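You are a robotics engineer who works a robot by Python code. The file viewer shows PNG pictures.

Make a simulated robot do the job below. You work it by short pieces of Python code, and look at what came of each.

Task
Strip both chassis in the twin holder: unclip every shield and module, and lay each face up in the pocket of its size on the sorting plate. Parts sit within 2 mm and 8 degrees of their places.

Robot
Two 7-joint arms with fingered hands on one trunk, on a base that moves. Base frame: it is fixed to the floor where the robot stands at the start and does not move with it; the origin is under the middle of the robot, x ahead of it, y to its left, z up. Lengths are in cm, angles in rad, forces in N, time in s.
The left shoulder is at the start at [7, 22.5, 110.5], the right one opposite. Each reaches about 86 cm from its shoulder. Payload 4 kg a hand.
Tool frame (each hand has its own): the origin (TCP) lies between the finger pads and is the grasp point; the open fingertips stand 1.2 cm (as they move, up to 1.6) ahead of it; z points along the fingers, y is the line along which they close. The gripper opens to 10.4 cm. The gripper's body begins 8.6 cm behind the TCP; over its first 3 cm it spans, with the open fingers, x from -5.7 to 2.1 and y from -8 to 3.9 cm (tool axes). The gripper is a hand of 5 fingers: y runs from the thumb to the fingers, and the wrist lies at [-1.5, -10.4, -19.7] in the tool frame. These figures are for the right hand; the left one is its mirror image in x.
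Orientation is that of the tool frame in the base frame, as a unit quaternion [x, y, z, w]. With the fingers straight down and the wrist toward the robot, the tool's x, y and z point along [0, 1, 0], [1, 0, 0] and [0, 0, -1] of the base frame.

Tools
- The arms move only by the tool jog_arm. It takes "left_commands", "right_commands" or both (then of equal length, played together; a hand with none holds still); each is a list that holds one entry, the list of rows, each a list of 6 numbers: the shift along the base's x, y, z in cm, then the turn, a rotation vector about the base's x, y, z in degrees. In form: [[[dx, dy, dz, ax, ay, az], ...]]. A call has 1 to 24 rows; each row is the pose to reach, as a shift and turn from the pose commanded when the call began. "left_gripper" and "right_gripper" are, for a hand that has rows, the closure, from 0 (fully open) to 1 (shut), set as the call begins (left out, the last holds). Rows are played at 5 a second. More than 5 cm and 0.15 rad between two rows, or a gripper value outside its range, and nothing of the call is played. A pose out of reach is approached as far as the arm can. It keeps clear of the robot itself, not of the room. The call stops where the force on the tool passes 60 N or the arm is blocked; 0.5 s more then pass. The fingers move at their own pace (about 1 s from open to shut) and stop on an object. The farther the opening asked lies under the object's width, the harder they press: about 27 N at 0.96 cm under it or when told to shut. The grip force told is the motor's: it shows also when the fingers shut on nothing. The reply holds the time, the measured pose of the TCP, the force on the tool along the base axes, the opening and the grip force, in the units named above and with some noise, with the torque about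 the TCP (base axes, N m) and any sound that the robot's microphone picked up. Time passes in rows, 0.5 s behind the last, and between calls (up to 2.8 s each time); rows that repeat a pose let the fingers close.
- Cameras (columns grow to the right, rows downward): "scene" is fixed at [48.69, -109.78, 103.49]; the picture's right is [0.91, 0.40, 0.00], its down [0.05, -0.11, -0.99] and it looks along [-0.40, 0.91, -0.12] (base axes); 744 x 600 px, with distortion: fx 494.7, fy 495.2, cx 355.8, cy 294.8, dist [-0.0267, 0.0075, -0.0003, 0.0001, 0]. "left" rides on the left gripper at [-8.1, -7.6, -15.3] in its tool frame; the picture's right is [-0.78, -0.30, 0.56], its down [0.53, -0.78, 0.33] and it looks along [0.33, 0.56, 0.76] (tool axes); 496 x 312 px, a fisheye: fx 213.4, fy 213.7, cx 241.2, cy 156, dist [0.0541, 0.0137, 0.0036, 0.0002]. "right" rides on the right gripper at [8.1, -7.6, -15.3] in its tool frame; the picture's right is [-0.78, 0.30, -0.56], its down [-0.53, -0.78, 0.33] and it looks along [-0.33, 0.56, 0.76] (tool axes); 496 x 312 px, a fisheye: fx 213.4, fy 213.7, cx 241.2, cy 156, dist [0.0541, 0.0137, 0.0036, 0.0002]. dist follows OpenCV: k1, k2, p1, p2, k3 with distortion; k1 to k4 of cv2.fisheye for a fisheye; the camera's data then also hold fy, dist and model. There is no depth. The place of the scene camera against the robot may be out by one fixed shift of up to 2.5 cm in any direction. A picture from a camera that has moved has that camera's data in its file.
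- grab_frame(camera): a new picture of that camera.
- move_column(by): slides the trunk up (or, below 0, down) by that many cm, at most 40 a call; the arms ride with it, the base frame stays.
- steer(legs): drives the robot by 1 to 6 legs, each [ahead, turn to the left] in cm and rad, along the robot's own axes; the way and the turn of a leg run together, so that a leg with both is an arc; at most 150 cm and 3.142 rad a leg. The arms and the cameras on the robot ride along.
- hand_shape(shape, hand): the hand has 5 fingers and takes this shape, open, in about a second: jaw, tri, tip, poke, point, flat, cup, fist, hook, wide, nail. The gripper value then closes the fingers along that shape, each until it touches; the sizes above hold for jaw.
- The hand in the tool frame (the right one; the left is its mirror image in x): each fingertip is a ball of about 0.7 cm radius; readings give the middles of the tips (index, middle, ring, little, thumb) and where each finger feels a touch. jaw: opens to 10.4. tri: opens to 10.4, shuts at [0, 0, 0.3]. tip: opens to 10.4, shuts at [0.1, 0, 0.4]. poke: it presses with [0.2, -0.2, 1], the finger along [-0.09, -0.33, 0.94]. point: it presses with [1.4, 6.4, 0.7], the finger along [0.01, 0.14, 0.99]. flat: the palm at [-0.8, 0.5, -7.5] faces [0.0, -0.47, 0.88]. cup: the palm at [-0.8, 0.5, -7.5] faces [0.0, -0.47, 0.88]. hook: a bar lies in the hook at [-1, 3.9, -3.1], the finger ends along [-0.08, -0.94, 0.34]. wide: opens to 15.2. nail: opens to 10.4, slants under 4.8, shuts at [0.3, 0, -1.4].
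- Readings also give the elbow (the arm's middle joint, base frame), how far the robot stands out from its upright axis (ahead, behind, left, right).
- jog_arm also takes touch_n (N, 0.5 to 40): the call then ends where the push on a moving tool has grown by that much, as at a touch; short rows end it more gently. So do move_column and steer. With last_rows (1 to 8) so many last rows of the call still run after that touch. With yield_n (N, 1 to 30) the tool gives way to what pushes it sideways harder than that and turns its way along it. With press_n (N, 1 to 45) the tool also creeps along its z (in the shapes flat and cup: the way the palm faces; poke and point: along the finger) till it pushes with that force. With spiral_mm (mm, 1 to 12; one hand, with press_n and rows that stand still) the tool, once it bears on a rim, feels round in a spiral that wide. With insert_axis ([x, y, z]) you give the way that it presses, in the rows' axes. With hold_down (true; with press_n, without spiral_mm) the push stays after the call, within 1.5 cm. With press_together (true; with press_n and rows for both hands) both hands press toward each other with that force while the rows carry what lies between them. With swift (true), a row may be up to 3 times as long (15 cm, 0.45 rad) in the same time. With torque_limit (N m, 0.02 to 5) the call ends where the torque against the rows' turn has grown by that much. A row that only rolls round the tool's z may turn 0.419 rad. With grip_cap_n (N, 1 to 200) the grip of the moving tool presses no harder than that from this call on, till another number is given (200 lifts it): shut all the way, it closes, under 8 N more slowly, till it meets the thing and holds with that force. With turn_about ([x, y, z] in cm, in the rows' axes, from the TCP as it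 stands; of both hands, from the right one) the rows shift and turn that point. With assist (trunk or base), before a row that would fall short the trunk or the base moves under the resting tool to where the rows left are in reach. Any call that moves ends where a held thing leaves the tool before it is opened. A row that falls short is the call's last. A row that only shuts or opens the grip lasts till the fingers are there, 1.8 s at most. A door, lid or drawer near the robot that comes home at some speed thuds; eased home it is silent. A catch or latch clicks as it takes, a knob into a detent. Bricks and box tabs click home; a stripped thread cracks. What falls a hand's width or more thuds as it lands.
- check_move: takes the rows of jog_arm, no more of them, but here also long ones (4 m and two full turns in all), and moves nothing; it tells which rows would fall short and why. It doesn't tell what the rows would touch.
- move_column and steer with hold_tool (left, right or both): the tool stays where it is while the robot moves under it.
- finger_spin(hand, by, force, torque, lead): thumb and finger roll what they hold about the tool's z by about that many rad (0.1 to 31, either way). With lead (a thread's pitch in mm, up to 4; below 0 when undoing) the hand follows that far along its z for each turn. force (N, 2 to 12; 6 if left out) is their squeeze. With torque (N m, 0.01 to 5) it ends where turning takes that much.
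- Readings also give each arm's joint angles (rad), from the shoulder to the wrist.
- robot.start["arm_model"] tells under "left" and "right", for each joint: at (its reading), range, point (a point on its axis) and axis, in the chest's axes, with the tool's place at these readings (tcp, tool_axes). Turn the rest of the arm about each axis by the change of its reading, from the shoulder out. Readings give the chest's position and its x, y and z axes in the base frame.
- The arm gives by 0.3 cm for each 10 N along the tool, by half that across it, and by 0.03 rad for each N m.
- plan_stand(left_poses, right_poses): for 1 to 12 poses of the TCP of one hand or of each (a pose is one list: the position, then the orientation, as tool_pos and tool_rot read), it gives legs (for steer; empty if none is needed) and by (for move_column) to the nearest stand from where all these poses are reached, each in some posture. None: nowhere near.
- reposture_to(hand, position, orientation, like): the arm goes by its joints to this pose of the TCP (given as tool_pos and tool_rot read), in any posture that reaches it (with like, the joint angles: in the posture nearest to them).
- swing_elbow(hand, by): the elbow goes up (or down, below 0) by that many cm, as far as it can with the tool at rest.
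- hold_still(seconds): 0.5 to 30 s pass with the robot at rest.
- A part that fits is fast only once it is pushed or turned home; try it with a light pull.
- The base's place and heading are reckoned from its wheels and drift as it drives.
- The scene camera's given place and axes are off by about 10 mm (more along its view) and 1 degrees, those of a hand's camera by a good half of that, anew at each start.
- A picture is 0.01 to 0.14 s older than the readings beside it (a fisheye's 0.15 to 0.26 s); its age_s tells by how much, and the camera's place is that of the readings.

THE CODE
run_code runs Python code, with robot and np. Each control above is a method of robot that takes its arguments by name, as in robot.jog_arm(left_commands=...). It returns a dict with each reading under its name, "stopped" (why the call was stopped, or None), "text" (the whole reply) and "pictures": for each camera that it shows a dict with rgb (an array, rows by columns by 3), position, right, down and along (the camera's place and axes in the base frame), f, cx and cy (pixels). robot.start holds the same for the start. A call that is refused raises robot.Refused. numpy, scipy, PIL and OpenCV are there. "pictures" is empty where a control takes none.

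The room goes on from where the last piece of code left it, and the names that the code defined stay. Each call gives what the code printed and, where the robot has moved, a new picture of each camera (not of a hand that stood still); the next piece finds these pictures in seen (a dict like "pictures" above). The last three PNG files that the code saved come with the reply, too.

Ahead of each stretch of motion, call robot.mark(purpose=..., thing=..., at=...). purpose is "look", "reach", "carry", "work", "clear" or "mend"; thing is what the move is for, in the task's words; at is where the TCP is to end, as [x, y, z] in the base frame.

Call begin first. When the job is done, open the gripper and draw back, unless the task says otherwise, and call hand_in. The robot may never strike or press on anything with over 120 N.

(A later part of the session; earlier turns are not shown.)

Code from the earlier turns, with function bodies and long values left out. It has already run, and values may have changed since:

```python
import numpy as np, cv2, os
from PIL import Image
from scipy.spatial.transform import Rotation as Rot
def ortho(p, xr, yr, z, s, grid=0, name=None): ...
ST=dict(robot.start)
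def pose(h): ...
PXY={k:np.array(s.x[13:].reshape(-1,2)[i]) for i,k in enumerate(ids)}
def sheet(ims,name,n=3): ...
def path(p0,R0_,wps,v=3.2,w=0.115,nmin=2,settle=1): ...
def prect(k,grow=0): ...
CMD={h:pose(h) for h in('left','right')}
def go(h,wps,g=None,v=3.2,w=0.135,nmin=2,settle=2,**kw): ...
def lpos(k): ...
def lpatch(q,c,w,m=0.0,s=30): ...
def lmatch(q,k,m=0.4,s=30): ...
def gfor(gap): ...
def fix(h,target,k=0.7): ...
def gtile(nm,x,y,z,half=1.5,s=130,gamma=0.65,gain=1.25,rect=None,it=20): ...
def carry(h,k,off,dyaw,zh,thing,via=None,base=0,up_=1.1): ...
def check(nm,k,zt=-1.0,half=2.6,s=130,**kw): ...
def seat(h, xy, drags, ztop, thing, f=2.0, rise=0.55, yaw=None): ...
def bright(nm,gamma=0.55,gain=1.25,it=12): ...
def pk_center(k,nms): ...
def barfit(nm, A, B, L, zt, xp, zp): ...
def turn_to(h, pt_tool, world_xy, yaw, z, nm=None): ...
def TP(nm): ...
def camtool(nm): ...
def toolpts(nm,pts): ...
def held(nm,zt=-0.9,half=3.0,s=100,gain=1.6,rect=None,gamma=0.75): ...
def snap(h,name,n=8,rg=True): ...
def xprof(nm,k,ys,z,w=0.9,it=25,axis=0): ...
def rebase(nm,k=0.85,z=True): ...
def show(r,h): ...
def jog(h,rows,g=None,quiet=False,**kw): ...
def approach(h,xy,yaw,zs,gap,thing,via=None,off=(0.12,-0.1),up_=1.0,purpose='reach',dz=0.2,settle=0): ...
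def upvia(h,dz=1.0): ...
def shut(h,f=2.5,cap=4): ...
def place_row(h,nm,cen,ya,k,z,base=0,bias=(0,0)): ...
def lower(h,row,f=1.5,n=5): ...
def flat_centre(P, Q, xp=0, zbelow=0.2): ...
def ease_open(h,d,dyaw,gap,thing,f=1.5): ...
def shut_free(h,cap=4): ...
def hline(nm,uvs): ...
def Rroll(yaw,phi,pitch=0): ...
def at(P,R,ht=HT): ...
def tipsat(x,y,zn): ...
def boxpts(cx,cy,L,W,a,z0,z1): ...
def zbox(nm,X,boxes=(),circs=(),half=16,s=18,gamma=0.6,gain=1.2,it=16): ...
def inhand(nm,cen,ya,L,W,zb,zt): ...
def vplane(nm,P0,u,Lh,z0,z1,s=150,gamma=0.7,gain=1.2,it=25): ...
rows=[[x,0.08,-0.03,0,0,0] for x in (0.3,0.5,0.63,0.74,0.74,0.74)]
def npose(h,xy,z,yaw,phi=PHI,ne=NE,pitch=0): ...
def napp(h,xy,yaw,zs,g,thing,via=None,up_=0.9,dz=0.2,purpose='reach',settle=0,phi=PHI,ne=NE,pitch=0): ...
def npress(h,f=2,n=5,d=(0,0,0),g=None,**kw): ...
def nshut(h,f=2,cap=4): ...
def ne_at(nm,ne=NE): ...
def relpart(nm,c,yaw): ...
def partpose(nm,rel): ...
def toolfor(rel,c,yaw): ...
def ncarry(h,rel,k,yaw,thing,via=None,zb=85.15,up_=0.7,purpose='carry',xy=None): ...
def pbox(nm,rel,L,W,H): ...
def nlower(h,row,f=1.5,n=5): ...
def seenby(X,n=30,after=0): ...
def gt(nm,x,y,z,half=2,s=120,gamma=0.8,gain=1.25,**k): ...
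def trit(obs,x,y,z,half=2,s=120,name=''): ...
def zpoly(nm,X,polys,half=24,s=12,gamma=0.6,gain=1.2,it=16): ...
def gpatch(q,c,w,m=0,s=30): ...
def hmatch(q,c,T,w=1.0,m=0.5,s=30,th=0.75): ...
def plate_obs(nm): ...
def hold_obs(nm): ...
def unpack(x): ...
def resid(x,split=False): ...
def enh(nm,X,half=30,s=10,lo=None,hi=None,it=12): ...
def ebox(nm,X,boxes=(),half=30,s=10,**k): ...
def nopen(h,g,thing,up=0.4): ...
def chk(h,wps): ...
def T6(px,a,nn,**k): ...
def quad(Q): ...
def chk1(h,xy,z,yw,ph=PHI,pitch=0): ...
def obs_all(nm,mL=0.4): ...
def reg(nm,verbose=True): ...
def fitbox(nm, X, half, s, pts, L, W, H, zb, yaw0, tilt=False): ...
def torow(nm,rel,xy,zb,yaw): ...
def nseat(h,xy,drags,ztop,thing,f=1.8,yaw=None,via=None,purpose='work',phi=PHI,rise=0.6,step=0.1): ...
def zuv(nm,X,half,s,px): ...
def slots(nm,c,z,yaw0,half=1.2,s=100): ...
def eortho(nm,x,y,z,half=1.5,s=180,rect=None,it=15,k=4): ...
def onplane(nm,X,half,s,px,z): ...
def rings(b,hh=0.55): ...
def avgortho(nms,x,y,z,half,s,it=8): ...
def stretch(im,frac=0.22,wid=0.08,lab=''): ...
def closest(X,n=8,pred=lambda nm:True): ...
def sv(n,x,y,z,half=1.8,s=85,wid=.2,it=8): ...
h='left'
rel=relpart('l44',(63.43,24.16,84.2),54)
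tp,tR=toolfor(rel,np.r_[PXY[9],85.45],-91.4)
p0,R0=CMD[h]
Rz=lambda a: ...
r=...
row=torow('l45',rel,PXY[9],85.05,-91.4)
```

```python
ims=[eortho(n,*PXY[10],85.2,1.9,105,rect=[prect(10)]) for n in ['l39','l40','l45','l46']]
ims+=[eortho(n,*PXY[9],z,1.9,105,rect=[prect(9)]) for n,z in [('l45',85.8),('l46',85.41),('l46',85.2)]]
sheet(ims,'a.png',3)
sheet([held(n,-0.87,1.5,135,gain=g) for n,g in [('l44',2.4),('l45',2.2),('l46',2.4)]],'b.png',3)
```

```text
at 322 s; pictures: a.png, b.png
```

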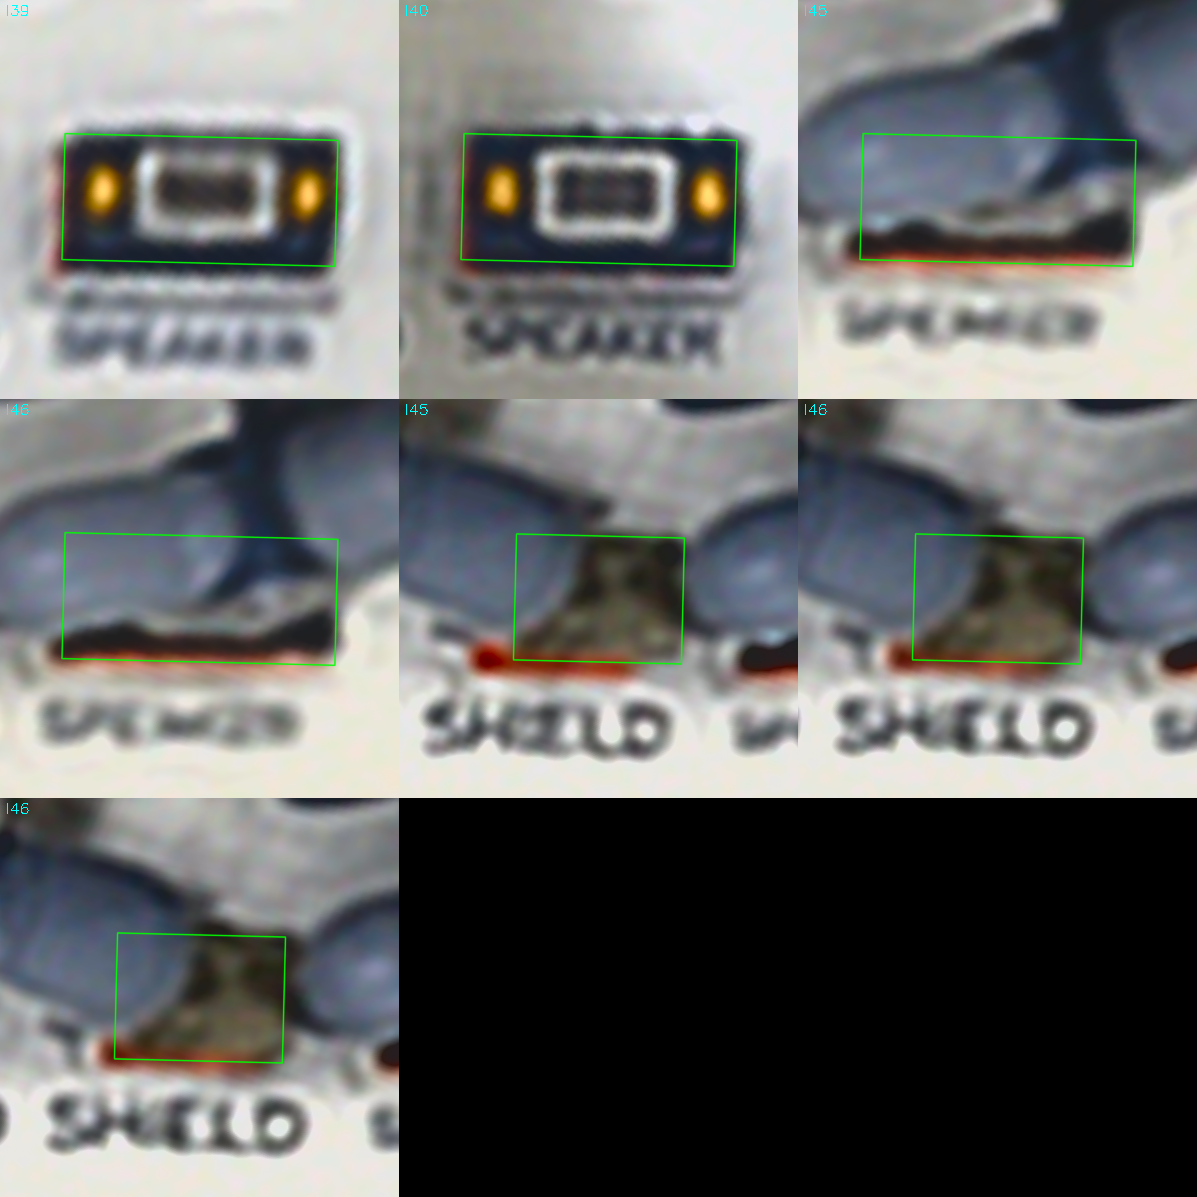

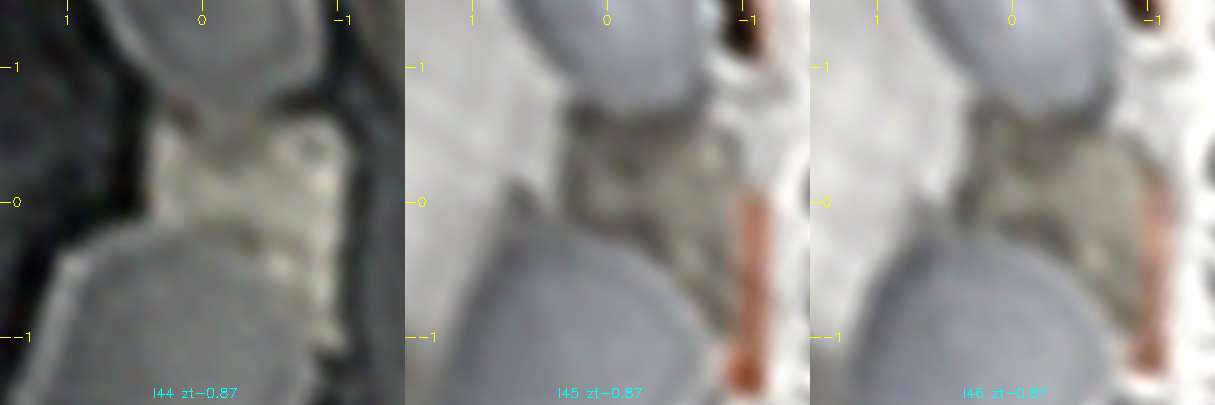

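```python
pp,R=TP('l46'); v=R@rel[0]; dR=Rot.from_euler('x',-7,degrees=True).as_matrix()
d=np.array([-0.02,0.04,-0.05])+v-dR@v; row=np.r_[d,-7,0,0]; print(row.round(2))
jog(h,[row*0.5+[0,0,0.05,0,0,0],row,row])
npress(h,1.3,4)
snap(h,'l47',12); print(ne_at('l47'),partpose('l47',rel)[:2])
sheet([ebox('l47',np.r_[PXY[9],85.0],[pbox('l47',rel,1.52,1.12,0.22)],20,15),eortho('l47',*PXY[9],85.1,1.5,200,rect=[prect(9)])],'a.png',2)
```

```text
[-0.02 -0.04 -0.03 -7.    0.    0.  ]
t 323.3  pos [46.41 -2.69 84.39] F [0.4, -0.3, 3.4] w 1.05 gf 4.4 tips [-0.34, 1.19, -1.28] [-0.3, -1.36, -1.53]
   touch [(0, [0.05, 0.78, -0.83]), (4, [0.17, -1.01, -0.81])] world [[46.74, -3.38, 85.24], [46.88, -1.61, 84.96]]
t 324.2  pos [46.43 -2.72 84.46] F [0.44, -0.53, 2.74] w 1.11 gf 4.0 tips [-0.28, 1.22, -1.39] [-0.38, -1.48, -1.51]
   touch [(0, [0.1, 0.66, -0.87]), (4, [0.1, -1.03, -0.74])] world [[46.82, -3.29, 85.31], [46.81, -1.62, 84.98]]
reg l47 plate 13 holder 0 med px 0.34
l47 true [46.37 -3.07 84.47] yaw -91.2 zax [-0.359 -0.108] true-cmd [ 0.02 -0.04  0.05] reg
[46.56 -2.98 85.24] (array([46.35916306, -2.85506578, 85.15131332]), np.float64(-91.53425141319967))
at 324 s; pictures: scene, left, a.png
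```

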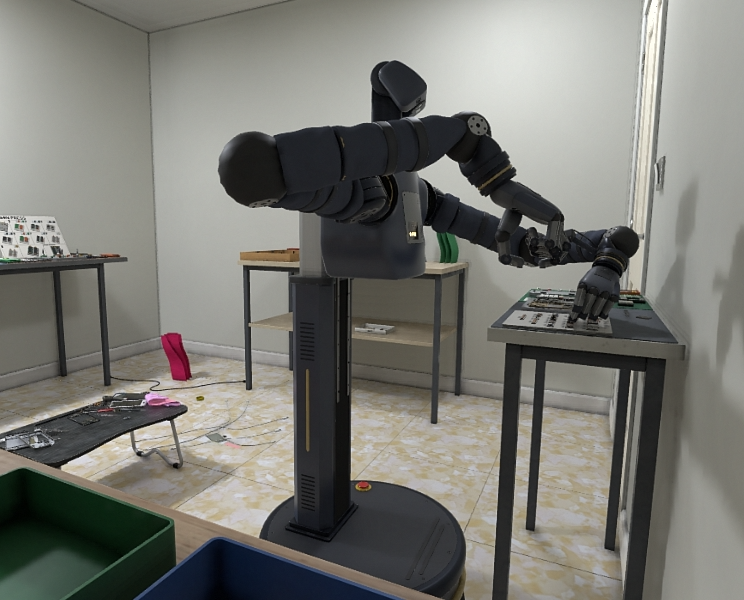

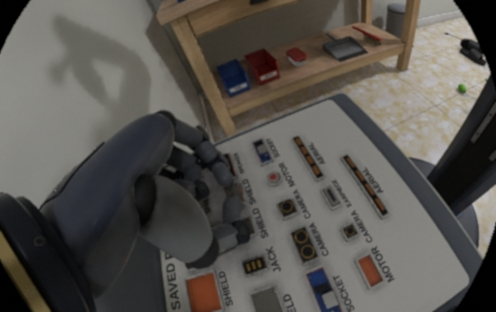

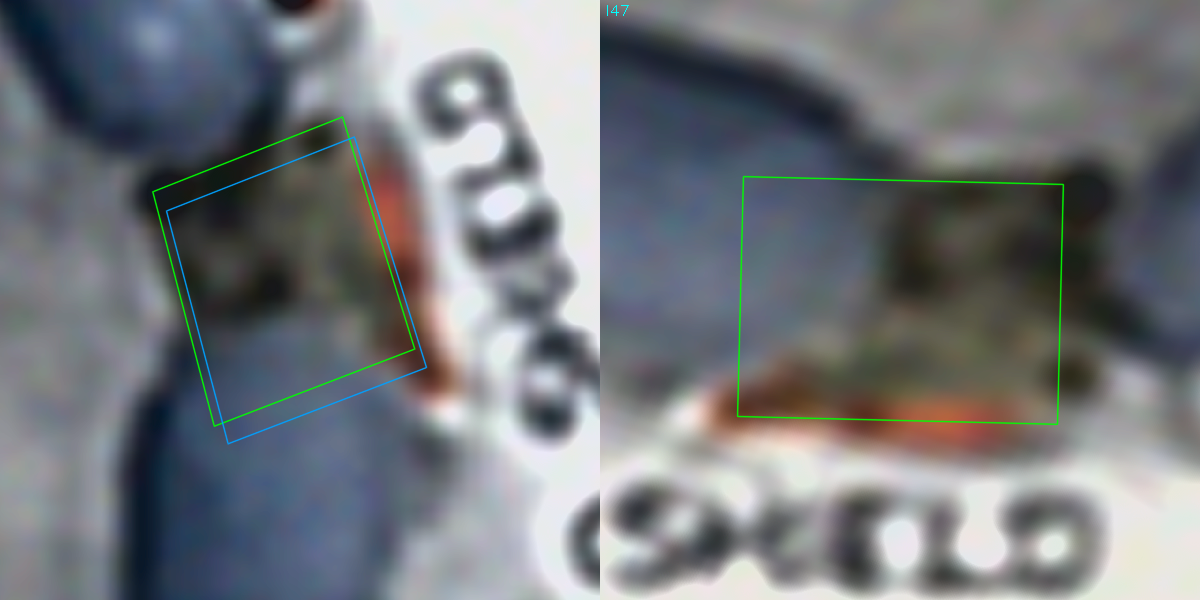

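```python
nopen(h,gfor(1.75),'small shield',0.6)
snap(h,'l48',12); print(ne_at('l48'))
sheet([eortho('l48',*PXY[9],85.0,1.5,200,rect=[prect(9)]),gt('l48',*PXY[9],85.0,1.5,200,gain=1.6)],'a.png',2)
```

```text
t 326.1  pos [46.32 -2.63 84.95] F [-0.7, -0.1, 0.1] w 1.55 gf 0.2 tips [-0.29, 1.5, -1.39] [-0.2, -1.58, -1.57]
reg l48 plate 14 holder 0 med px 0.31
l48 true [46.32 -2.99 85.01] yaw -91.1 zax [-0.357 -0.108] true-cmd [-0.03  0.04 -0.01] reg
[46.51 -2.9  85.78]
at 326 s; pictures: scene, left, a.png
```

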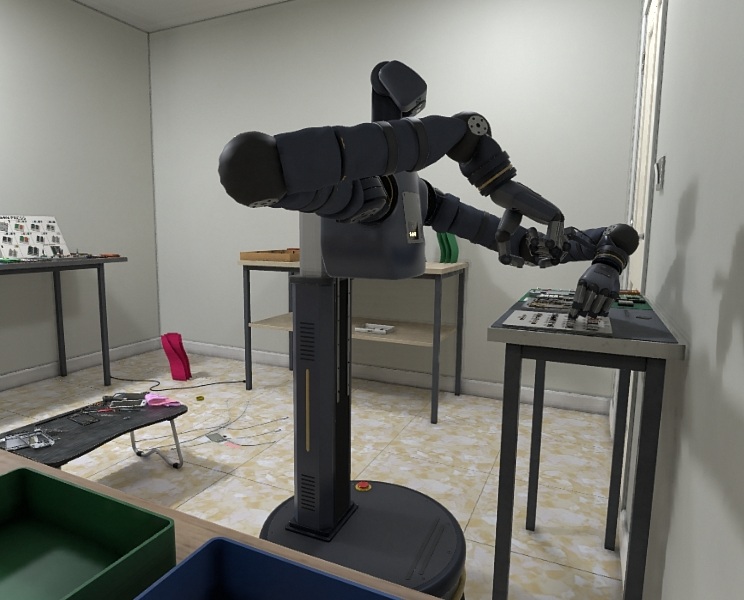

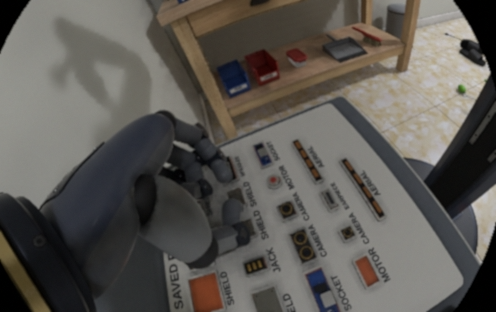

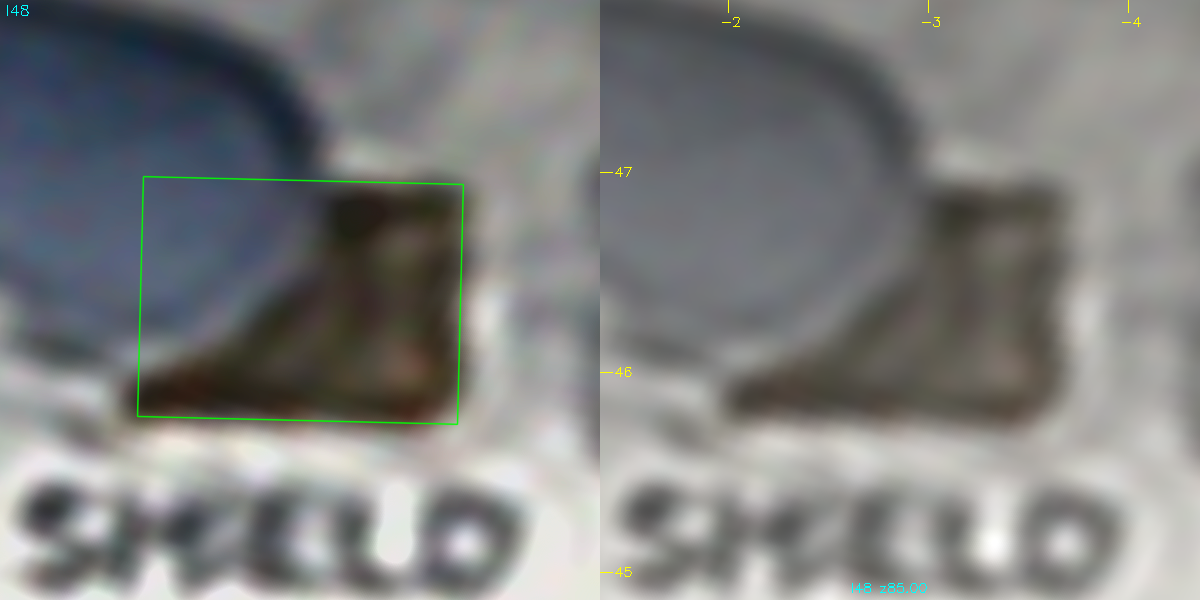

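```python
def rowmax(rows):
    a=np.vstack([np.zeros(6),rows]); return np.linalg.norm(np.diff(a[:,:3],axis=0),axis=1).max().round(2), max((Rot.from_rotvec(np.radians(a[i+1,3:]))*Rot.from_rotvec(np.radians(a[i,3:])).inv()).magnitude() for i in range(len(rows))).round(3), len(rows)
p0,R0=CMD[h]
tp,tR=npose(h,(61.53,15.78),84.85,62,-14)
wps=[(p0+[0.3,0.5,1.6],Rroll(-84,20,-6)),(np.array([53.,6.,88.]),Rroll(-12,15)),(np.array([59.5,13.5,86.8]),Rroll(48,14)),(tp+[-0.2,-0.2,0.9],Rroll(60,14)),(tp,tR,0.8)]
rows=path(p0,R0,wps,3.2,0.138,2,1); print(rowmax(rows))
robot.mark(purpose='reach',thing='last shield on the mat',at=[float(x) for x in tp-[0,0,0.6]])
r=jog(h,rows,g=gfor(2.55)); print(r['stands out'])
snap(h,'l49',12); print(ne_at('l49'))
sheet([gt('l49',61.5,15.9,84.42,2.5,120,gain=1.6),held('l49',-0.4,2.5,120,gain=2.0)],'a.png',2)
```

```text
Traceback (most recent call last):
  File "code221", line 6, in <module>
    rows=path(p0,R0,wps,3.2,0.138,2,1); print(rowmax(rows))
                                              ~~~~~~^^^^^^
  File "code221", line 2, in rowmax
    a=np.vstack([np.zeros(6),rows]); return np.linalg.norm(np.diff(a[:,:3],axis=0),axis=1).max().round(2), max((Rot.from_rotvec(np.radians(a[i+1,3:]))*Rot.from_rotvec(np.radians(a[i,3:])).inv()).magnitude() for i in range(len(rows))).round(3), len(rows)
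                                                                                                           ^^^^^^^^^^^^^^^^^^^^^^^^^^^^^^^^^^^^^^^^^^^^^^^^^^^^^^^^^^^^^^^^^^^^^^^^^^^^^^^^^^^^^^^^^^^^^^^^^^^^^^^^^^^^^^^^^^^^^^^^^^^^^^^^^^^^
AttributeError: 'float' object has no attribute 'round'
at 326 s; pictures: none, as the robot has not moved
```

```python
def rowmax(rows):
    a=np.vstack([np.zeros(6),rows]); return round(float(np.linalg.norm(np.diff(a[:,:3],axis=0),axis=1).max()),2), round(float(max((Rot.from_rotvec(np.radians(a[i+1,3:]))*Rot.from_rotvec(np.radians(a[i,3:])).inv()).magnitude() for i in range(len(rows)))),3), len(rows)
print(rowmax(rows))
robot.mark(purpose='reach',thing='last shield on the mat',at=[float(x) for x in tp-[0,0,0.6]])
r=jog(h,rows,g=gfor(2.55)); print(r['stands out'])
snap(h,'l49',12); print(ne_at('l49'))
sheet([gt('l49',61.5,15.9,84.42,2.5,120,gain=1.6),held('l49',-0.4,2.5,120,gain=2.0)],'a.png',2)
```

```text
(2.14, 0.134, 23)
t 330.9  pos [61.55 16.11 84.01] F [-0.2, -0.3, 0.4] w 2.23 gf 0.1 tips [-0.23, 1.76, -1.4] [-0.19, -1.89, -1.5]
[64.5, 27.0, 43.5, 62.3]
reg: too few
l49 true [61.65 16.   84.02] yaw 62.2 zax [ 0.217 -0.118] true-cmd [ 0.04  0.26 -0.04] NO REG
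[61.56 16.05 84.81]
at 331 s; pictures: scene, left, a.png
```

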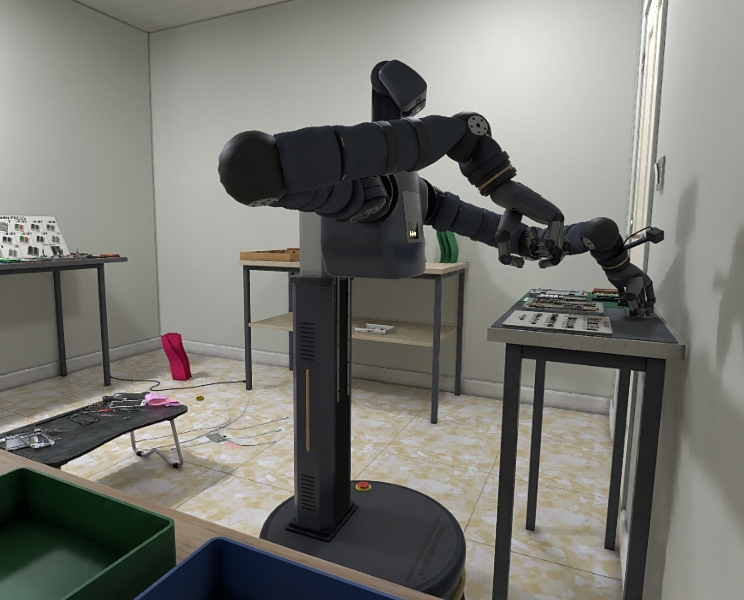

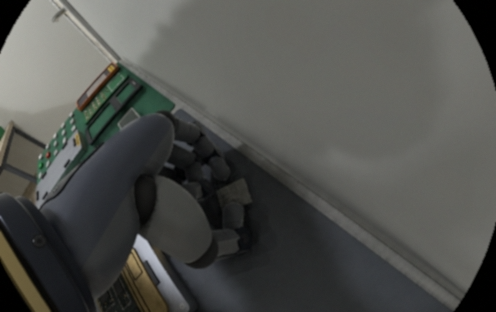

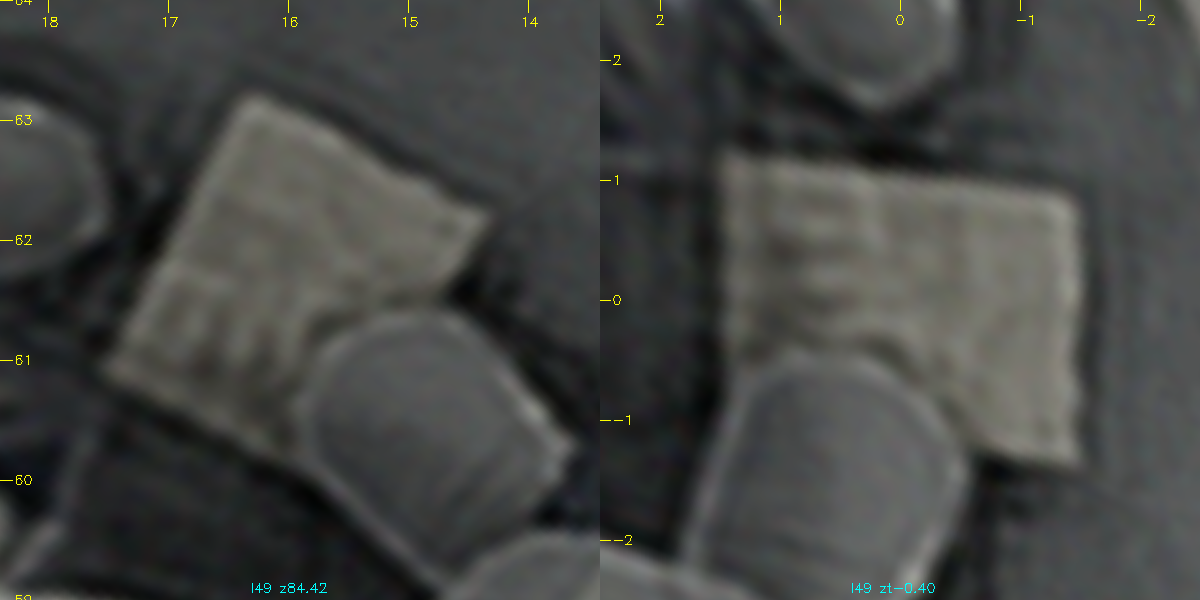

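```python
jog(h,[[0.03,-0.02,-0.25,0,0,0],[0.04,-0.02,-0.42,0,0,0]],quiet=True)
r=npress(h,2,4)
z=pose(h)[0][2]
if z<83.62:
    print(nshut(h,2,4))
snap(h,'l50',12); print(ne_at('l50'))
sheet([gt('l50',61.5,15.9,84.42,2.5,120,gain=1.8),held('l50',-0.9,2.5,120,gain=2.2)],'a.png',2)
```

```text
t 332.6  pos [61.58 15.87 83.46] F [0.28, -0.41, 0.63] w 2.24 gf 0.0 tips [-0.23, 1.76, -1.4] [-0.3, -1.88, -1.51]
   touch [(0, [0.13, 1.54, -0.68]), (4, [0.2, -2.19, -0.75])] world [[62.04, 17.37, 84.08], [60.22, 14.11, 84.14]]
t 333.7  pos [61.56 15.86 83.47] F [-0.13, -0.38, 2.67] w 1.71 gf 3.8 tips [-0.34, 1.61, -1.23] [-0.3, -1.67, -1.48]
   touch [(0, [0.03, 1.14, -0.79]), (4, [0.09, -1.22, -0.75])] world [[61.9, 16.97, 84.23], [60.75, 14.91, 84.18]]
True
reg: too few
l50 true [61.8  15.9  83.43] yaw 62.1 zax [ 0.216 -0.117] true-cmd [0.15 0.18 0.02] NO REG
[61.72 15.95 84.22]
at 334 s; pictures: scene, left, a.png
```

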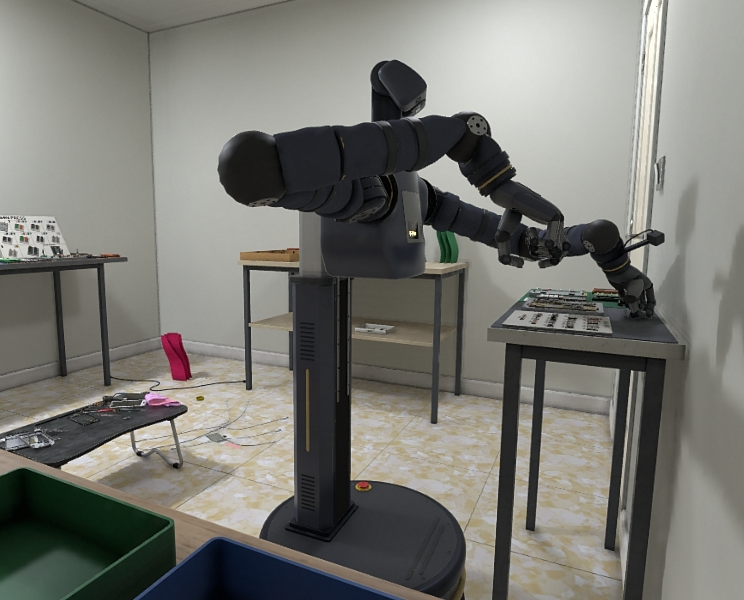

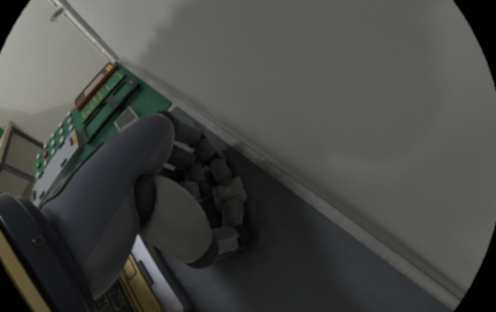

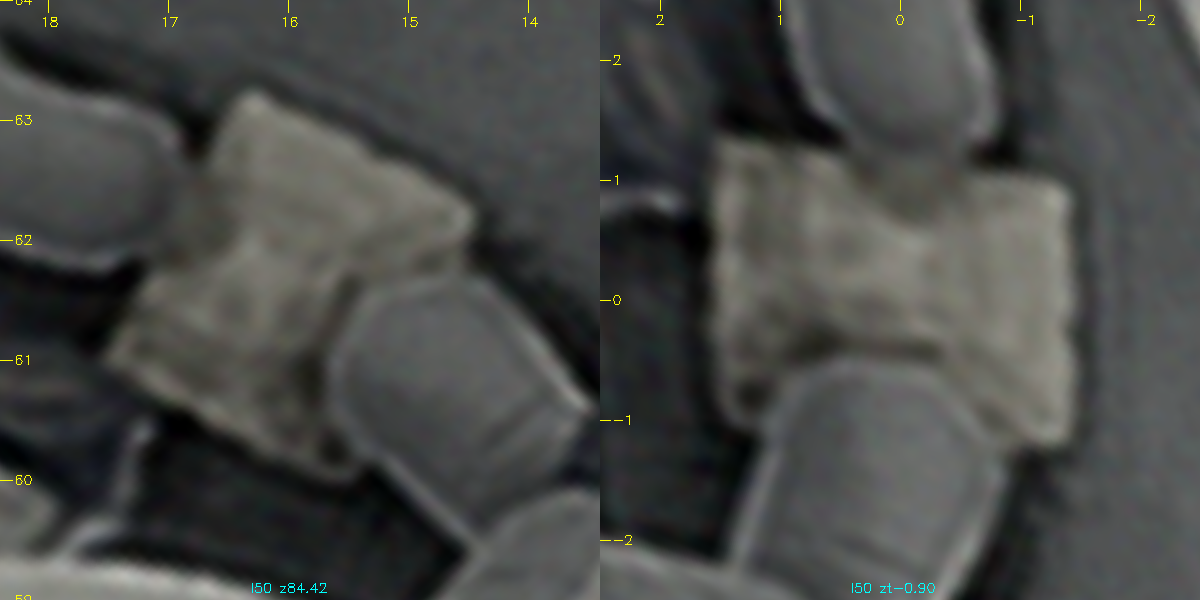

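```python
rel=relpart('l50',(61.61,15.97,84.2),61.6); print(rel[0].round(2))
tp,tR=toolfor(rel,np.r_[PXY[2],85.35],-1.4)
dR=Rot.from_rotvec(np.radians(2.5)*np.array([np.cos(np.radians(88.6)),np.sin(np.radians(88.6)),0])).as_matrix()
tR=dR@tR; tp=np.r_[PXY[2],85.35]-tR@rel[0]
robot.mark(purpose='carry',thing='last shield to its pocket',at=[float(x) for x in tp-[0,0,0.56]])
p0,R0=CMD[h]
r=go(h,[(p0+[-0.1,0,0.9],R0,0.8),(p0+[-1.6,-1.6,2.9],Rz(-4)@R0,2.2),(np.array([54.,7.,86.8]),Rz(15)@tR),(tp+[0,0,0.9],tR),(tp,tR,0.7)])
snap(h,'l51',12); print(ne_at('l51'),partpose('l51',rel)[:2],(tR@np.array([0,1,0])).round(3))
c=partpose('l51',rel)[0]
sheet([ebox('l51',c,[pbox('l51',rel,2.07,2.47,0.22)],25,12),eortho('l51',*PXY[2],c[2]+.22,2.0,150,rect=[prect(2)])],'a.png',2)
Image.fromarray(ortho(bright('l51',it=15),(38,53),(-9,10),85.0,60,1)).save('b.png')
```

```text
[ 0.01 -0.03 -0.8 ]
t 337.1  pos [50.81  3.78 84.62] F [-0.31, 0.14, 0.4] w 1.68 gf 3.9 tips [-0.34, 1.61, -1.23] [-0.3, -1.67, -1.48]
   touch [(0, [0.1, 1.08, -0.88]), (4, [0.1, -1.06, -0.77])] world [[51.93, 4.08, 85.4], [49.79, 4.08, 85.39]]
reg l51 plate 7 holder 1 med px 0.43
l51 true [50.75  3.51 84.81] yaw -0.8 zax [-0.047 -0.247] true-cmd [-0.01  0.02  0.23] reg
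[50.79  3.6  85.6 ] (array([50.7584431 ,  3.71016602, 85.58350625]), np.float64(-1.3022037536495903)) [ 0.999 -0.016 -0.046]
at 337 s; pictures: scene, left, a.png, b.png
```

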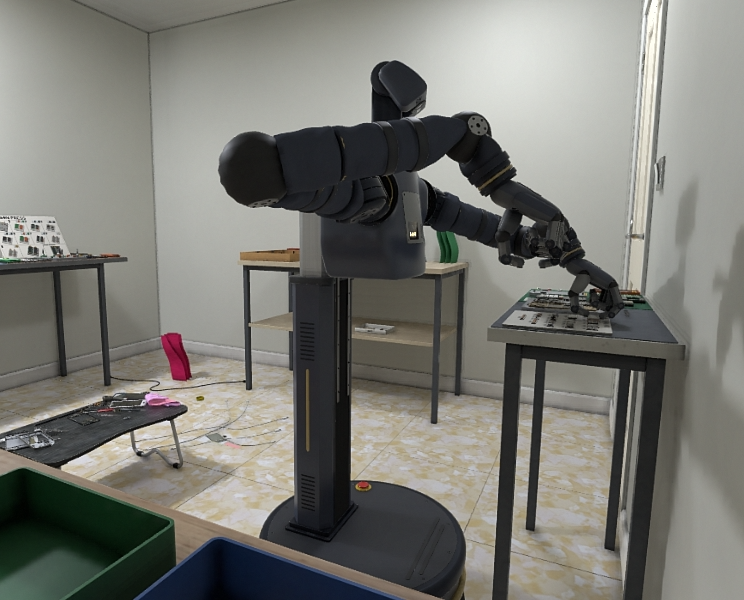

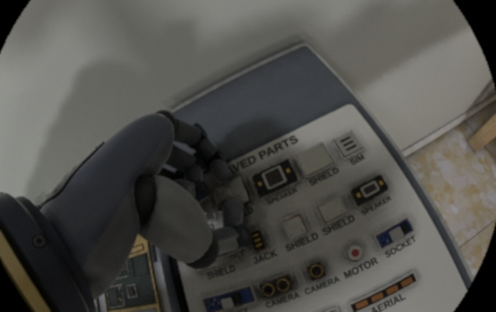

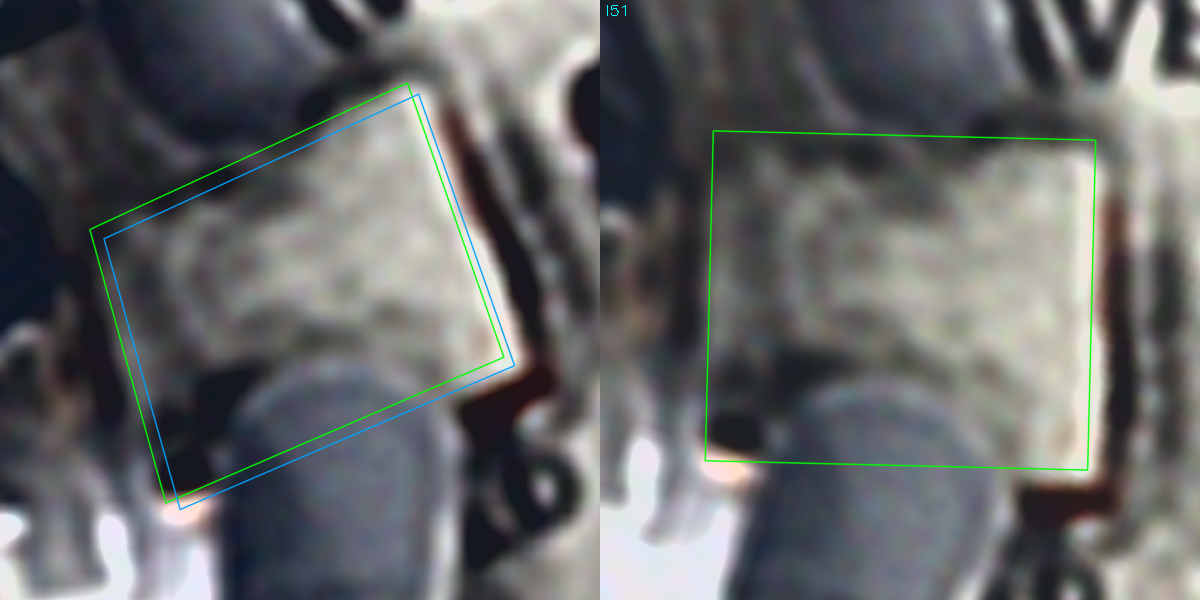

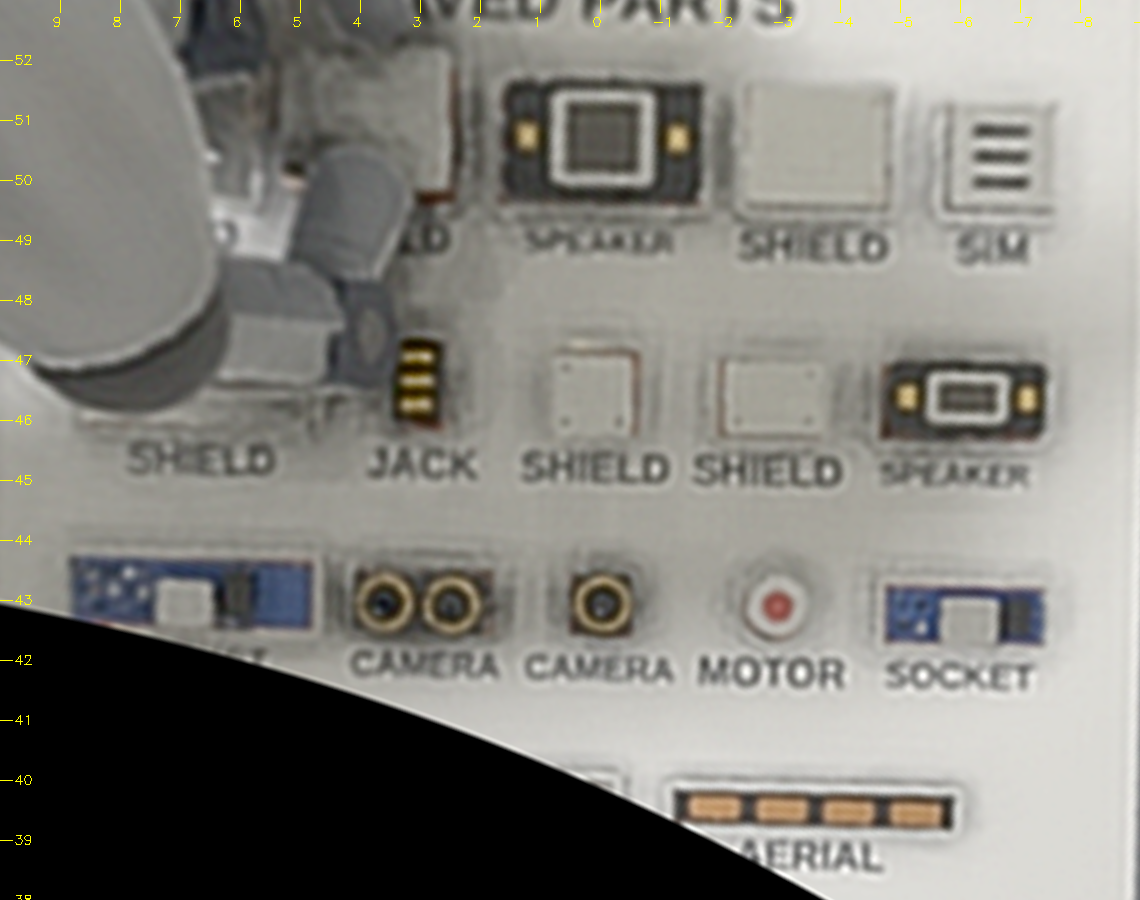

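```python
jog(h,[[0.0,-0.01,-0.28,0,0,0],[0.01,-0.01,-0.42,0,0,0],[0.01,-0.01,-0.42,0,0,0]])
snap(h,'l52',12); print(ne_at('l52'),partpose('l52',rel)[:2])
c=partpose('l52',rel)[0]
sheet([ebox('l52',c,[pbox('l52',rel,2.07,2.47,0.22)],25,12),eortho('l52',*PXY[2],c[2]+.22,2.0,150,rect=[prect(2)])],'a.png',2)
sheet([eortho(n,*PXY[k],85.0,1.3,153,rect=[prect(k)]) for k in (8,9) for n in ('l51','l52')]+[eortho('l40',*PXY[9],84.8,1.3,153,rect=[prect(9)]),eortho('l19',*PXY[8],84.8,1.3,153,rect=[prect(8)])],'b.png',3)
```

```text
t 337.8  pos [50.75  3.82 84.4 ] F [0.7, 0.3, 1.3] w 1.69 gf 3.6 tips [-0.34, 1.61, -1.23] [-0.3, -1.67, -1.48]
   touch [(0, [0.17, 1.12, -0.74]), (4, [0.12, -1.15, -0.72])] world [[51.9, 4.16, 85.03], [49.63, 4.12, 85.12]]
reg l52 plate 7 holder 0 med px 0.46
l52 true [50.73  3.47 84.44] yaw -0.8 zax [-0.045 -0.245] true-cmd [-0.05 -0.01  0.28] reg
[50.76  3.57 85.23] (array([50.73080758,  3.67114984, 85.20946946]), np.float64(-1.2701864603299144))
at 338 s; pictures: scene, left, a.png, b.png
```

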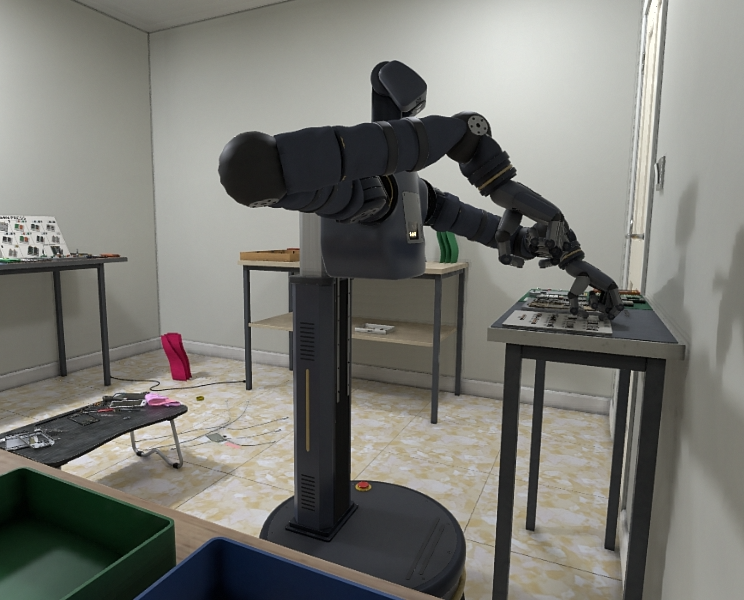

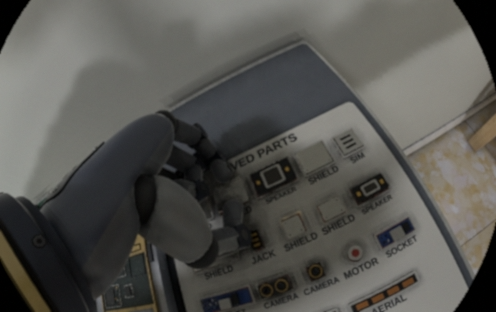

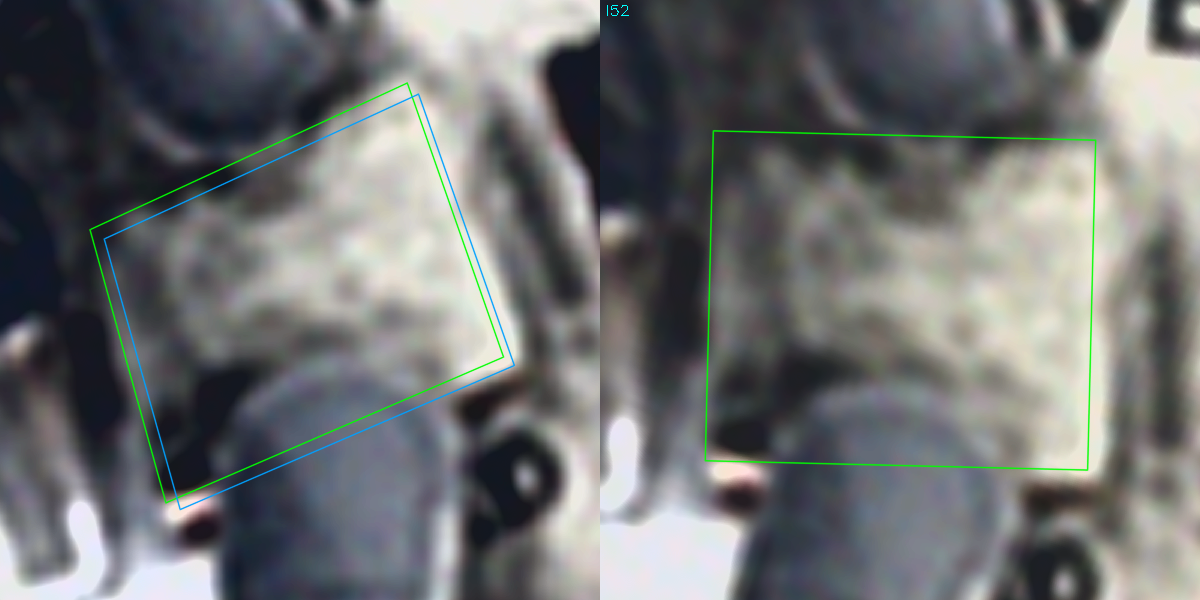

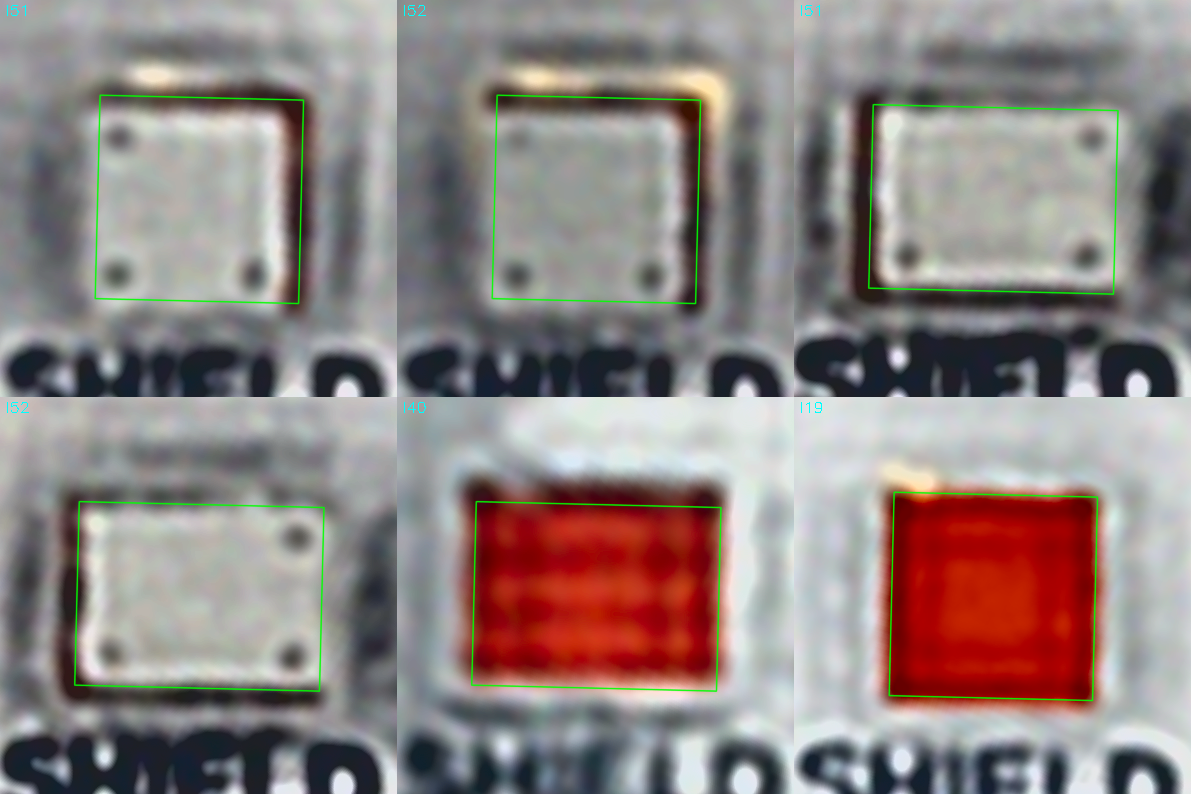

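```python
npress(h,1.8,5,d=(0.03,0.02,0))
snap(h,'l53',12); print(ne_at('l53'),partpose('l53',rel)[:2])
c=partpose('l53',rel)[0]
sheet([eortho('l53',*PXY[2],c[2]+.22,2.0,100,rect=[prect(2)]),eortho('l51',*PXY[7],85.2,2.0,100,rect=[prect(7)]),eortho('l53',*PXY[7],85.2,2.0,100,rect=[prect(7)])],'a.png',3)
```

```text
t 339.0  pos [50.74  3.81 84.4 ] F [0.75, 0.43, 2.0] w 1.69 gf 4.0 tips [-0.34, 1.61, -1.23] [-0.3, -1.67, -1.48]
   touch [(0, [0.24, 1.02, -0.74]), (4, [0.13, -1.14, -0.73])] world [[51.79, 4.22, 85.01], [49.63, 4.13, 85.12]]
reg l53 plate 7 holder 1 med px 0.46
l53 true [50.67  3.45 84.43] yaw -0.8 zax [-0.045 -0.244] true-cmd [-0.13 -0.05  0.08] reg
[50.7   3.55 85.22] (array([50.6752966 ,  3.65128869, 85.19849769]), np.float64(-1.2698824897957666))
at 339 s; pictures: scene, a.png
```

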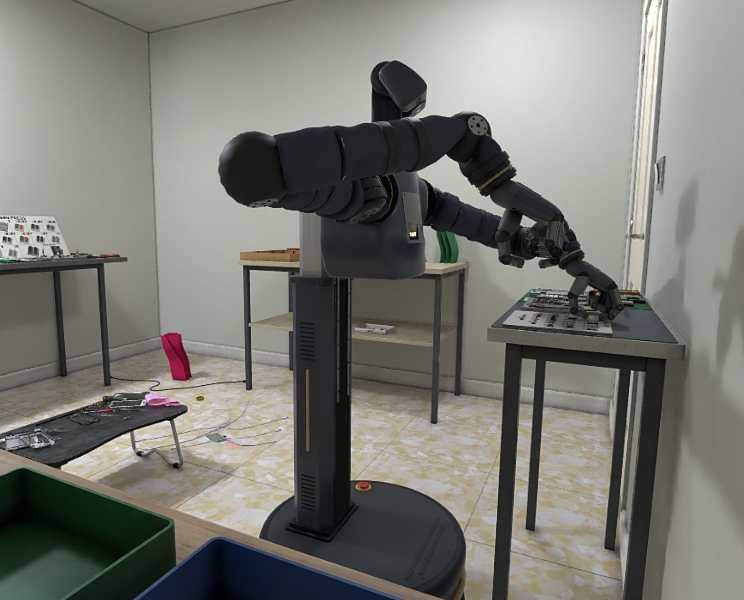

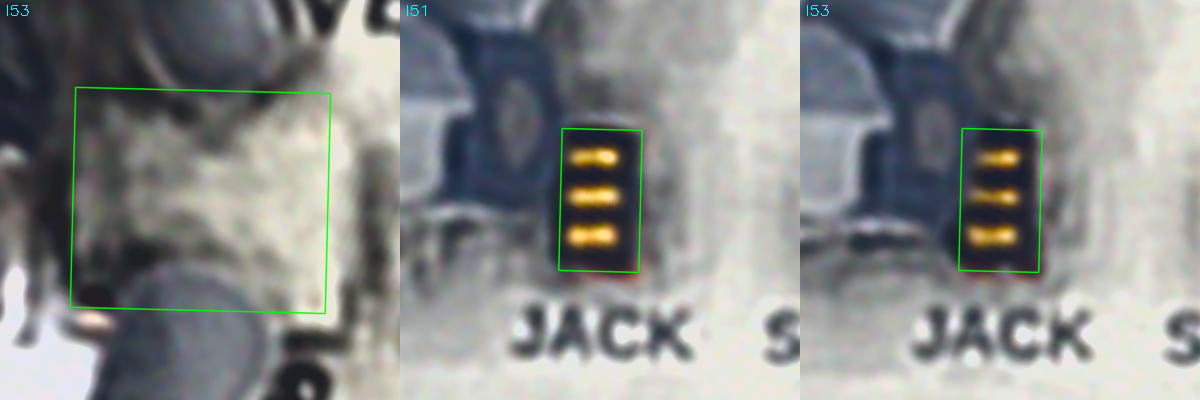

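```python
jog(h,[[-0.02,0,0.08,0,0,0]]*2)
snap(h,'l54',12); print(ne_at('l54'),partpose('l54',rel)[:2])
c=partpose('l54',rel)[0]
sheet([eortho('l54',*PXY[2],z,2.0,100,rect=[prect(2)]) for z in (c[2]+.22,c[2]+.08,84.85)],'a.png',3)
```

```text
t 339.5  pos [50.77  3.75 84.16] F [0.6, 1.7, 0.6] w 1.69 gf 3.8 tips [-0.34, 1.61, -1.23] [-0.3, -1.67, -1.48]
   touch [(0, [0.17, 1.06, -0.83]), (4, [0.09, -1.13, -0.67])] world [[51.87, 4.11, 84.88], [49.67, 4.01, 84.83]]
reg l54 plate 7 holder 0 med px 0.5
l54 true [50.68  3.41 84.41] yaw -0.8 zax [-0.047 -0.247] true-cmd [-0.1  -0.09 -0.02] reg
[50.72  3.51 85.19] (array([50.68913845,  3.61315485, 85.17594292]), np.float64(-1.2655966030980712))
at 340 s; pictures: scene, a.png
```

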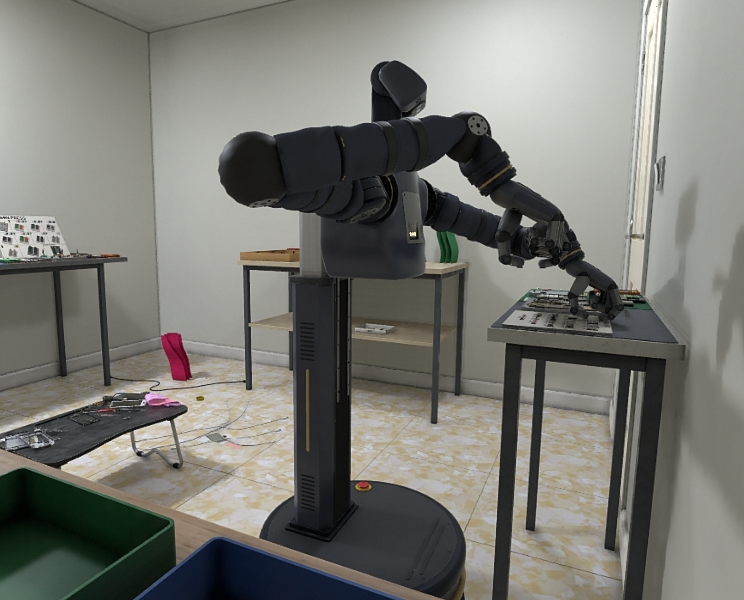

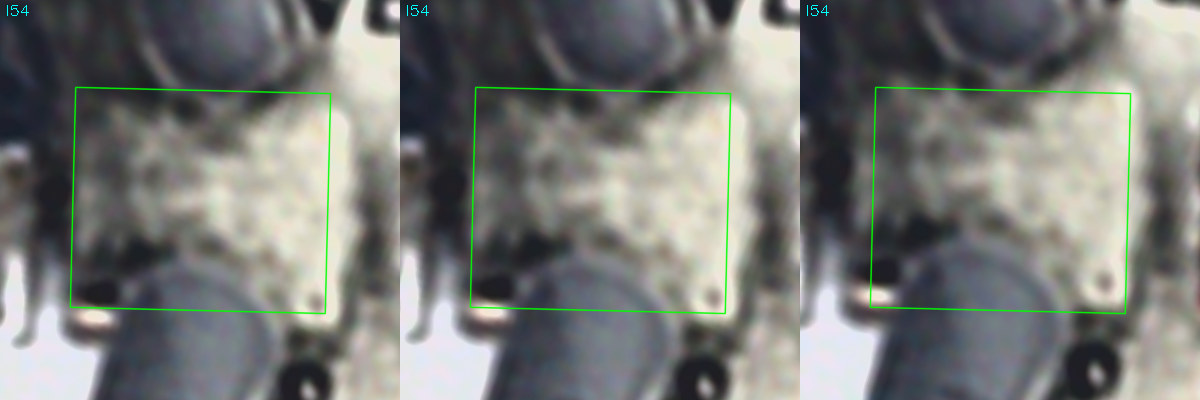

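```python
robot.mark(purpose='clear',thing='last shield',at=[float(x) for x in CMD[h][0]+[0,0.05,0.7]])
jog(h,[[0,0.03,0,0,0,0],[0,0.05,0.05,0,0,0],[0,0.05,0.45,0,0,0],[0,0.05,0.7,0,0,0],[0,0.05,0.7,0,0,0]],g=gfor(2.4))
snap(h,'l55',12); print(ne_at('l55'))
sheet([eortho('l55',*PXY[2],85.0,2.0,150,rect=[prect(2)]),gt('l55',*PXY[2],85.0,2,150,gain=1.7,rect=[prect(2)])],'a.png',2)
sheet([eortho(n,*PXY[7],85.2,1.5,130,rect=[prect(7)]) for n in ('l48','l51','l55')],'b.png',3)
```

```text
t 341.1  pos [50.94  3.88 85.01] F [-0.3, 0.6, 0.0] w 2.09 gf 0.0 tips [-0.31, 1.82, -1.34] [-0.26, -1.95, -1.51]
reg l55 plate 7 holder 2 med px 0.46
l55 true [50.72  3.52 85.24] yaw -0.7 zax [-0.045 -0.245] true-cmd [-0.06 -0.03  0.12] reg
[50.75  3.62 86.03]
at 341 s; pictures: scene, left, a.png, b.png
```

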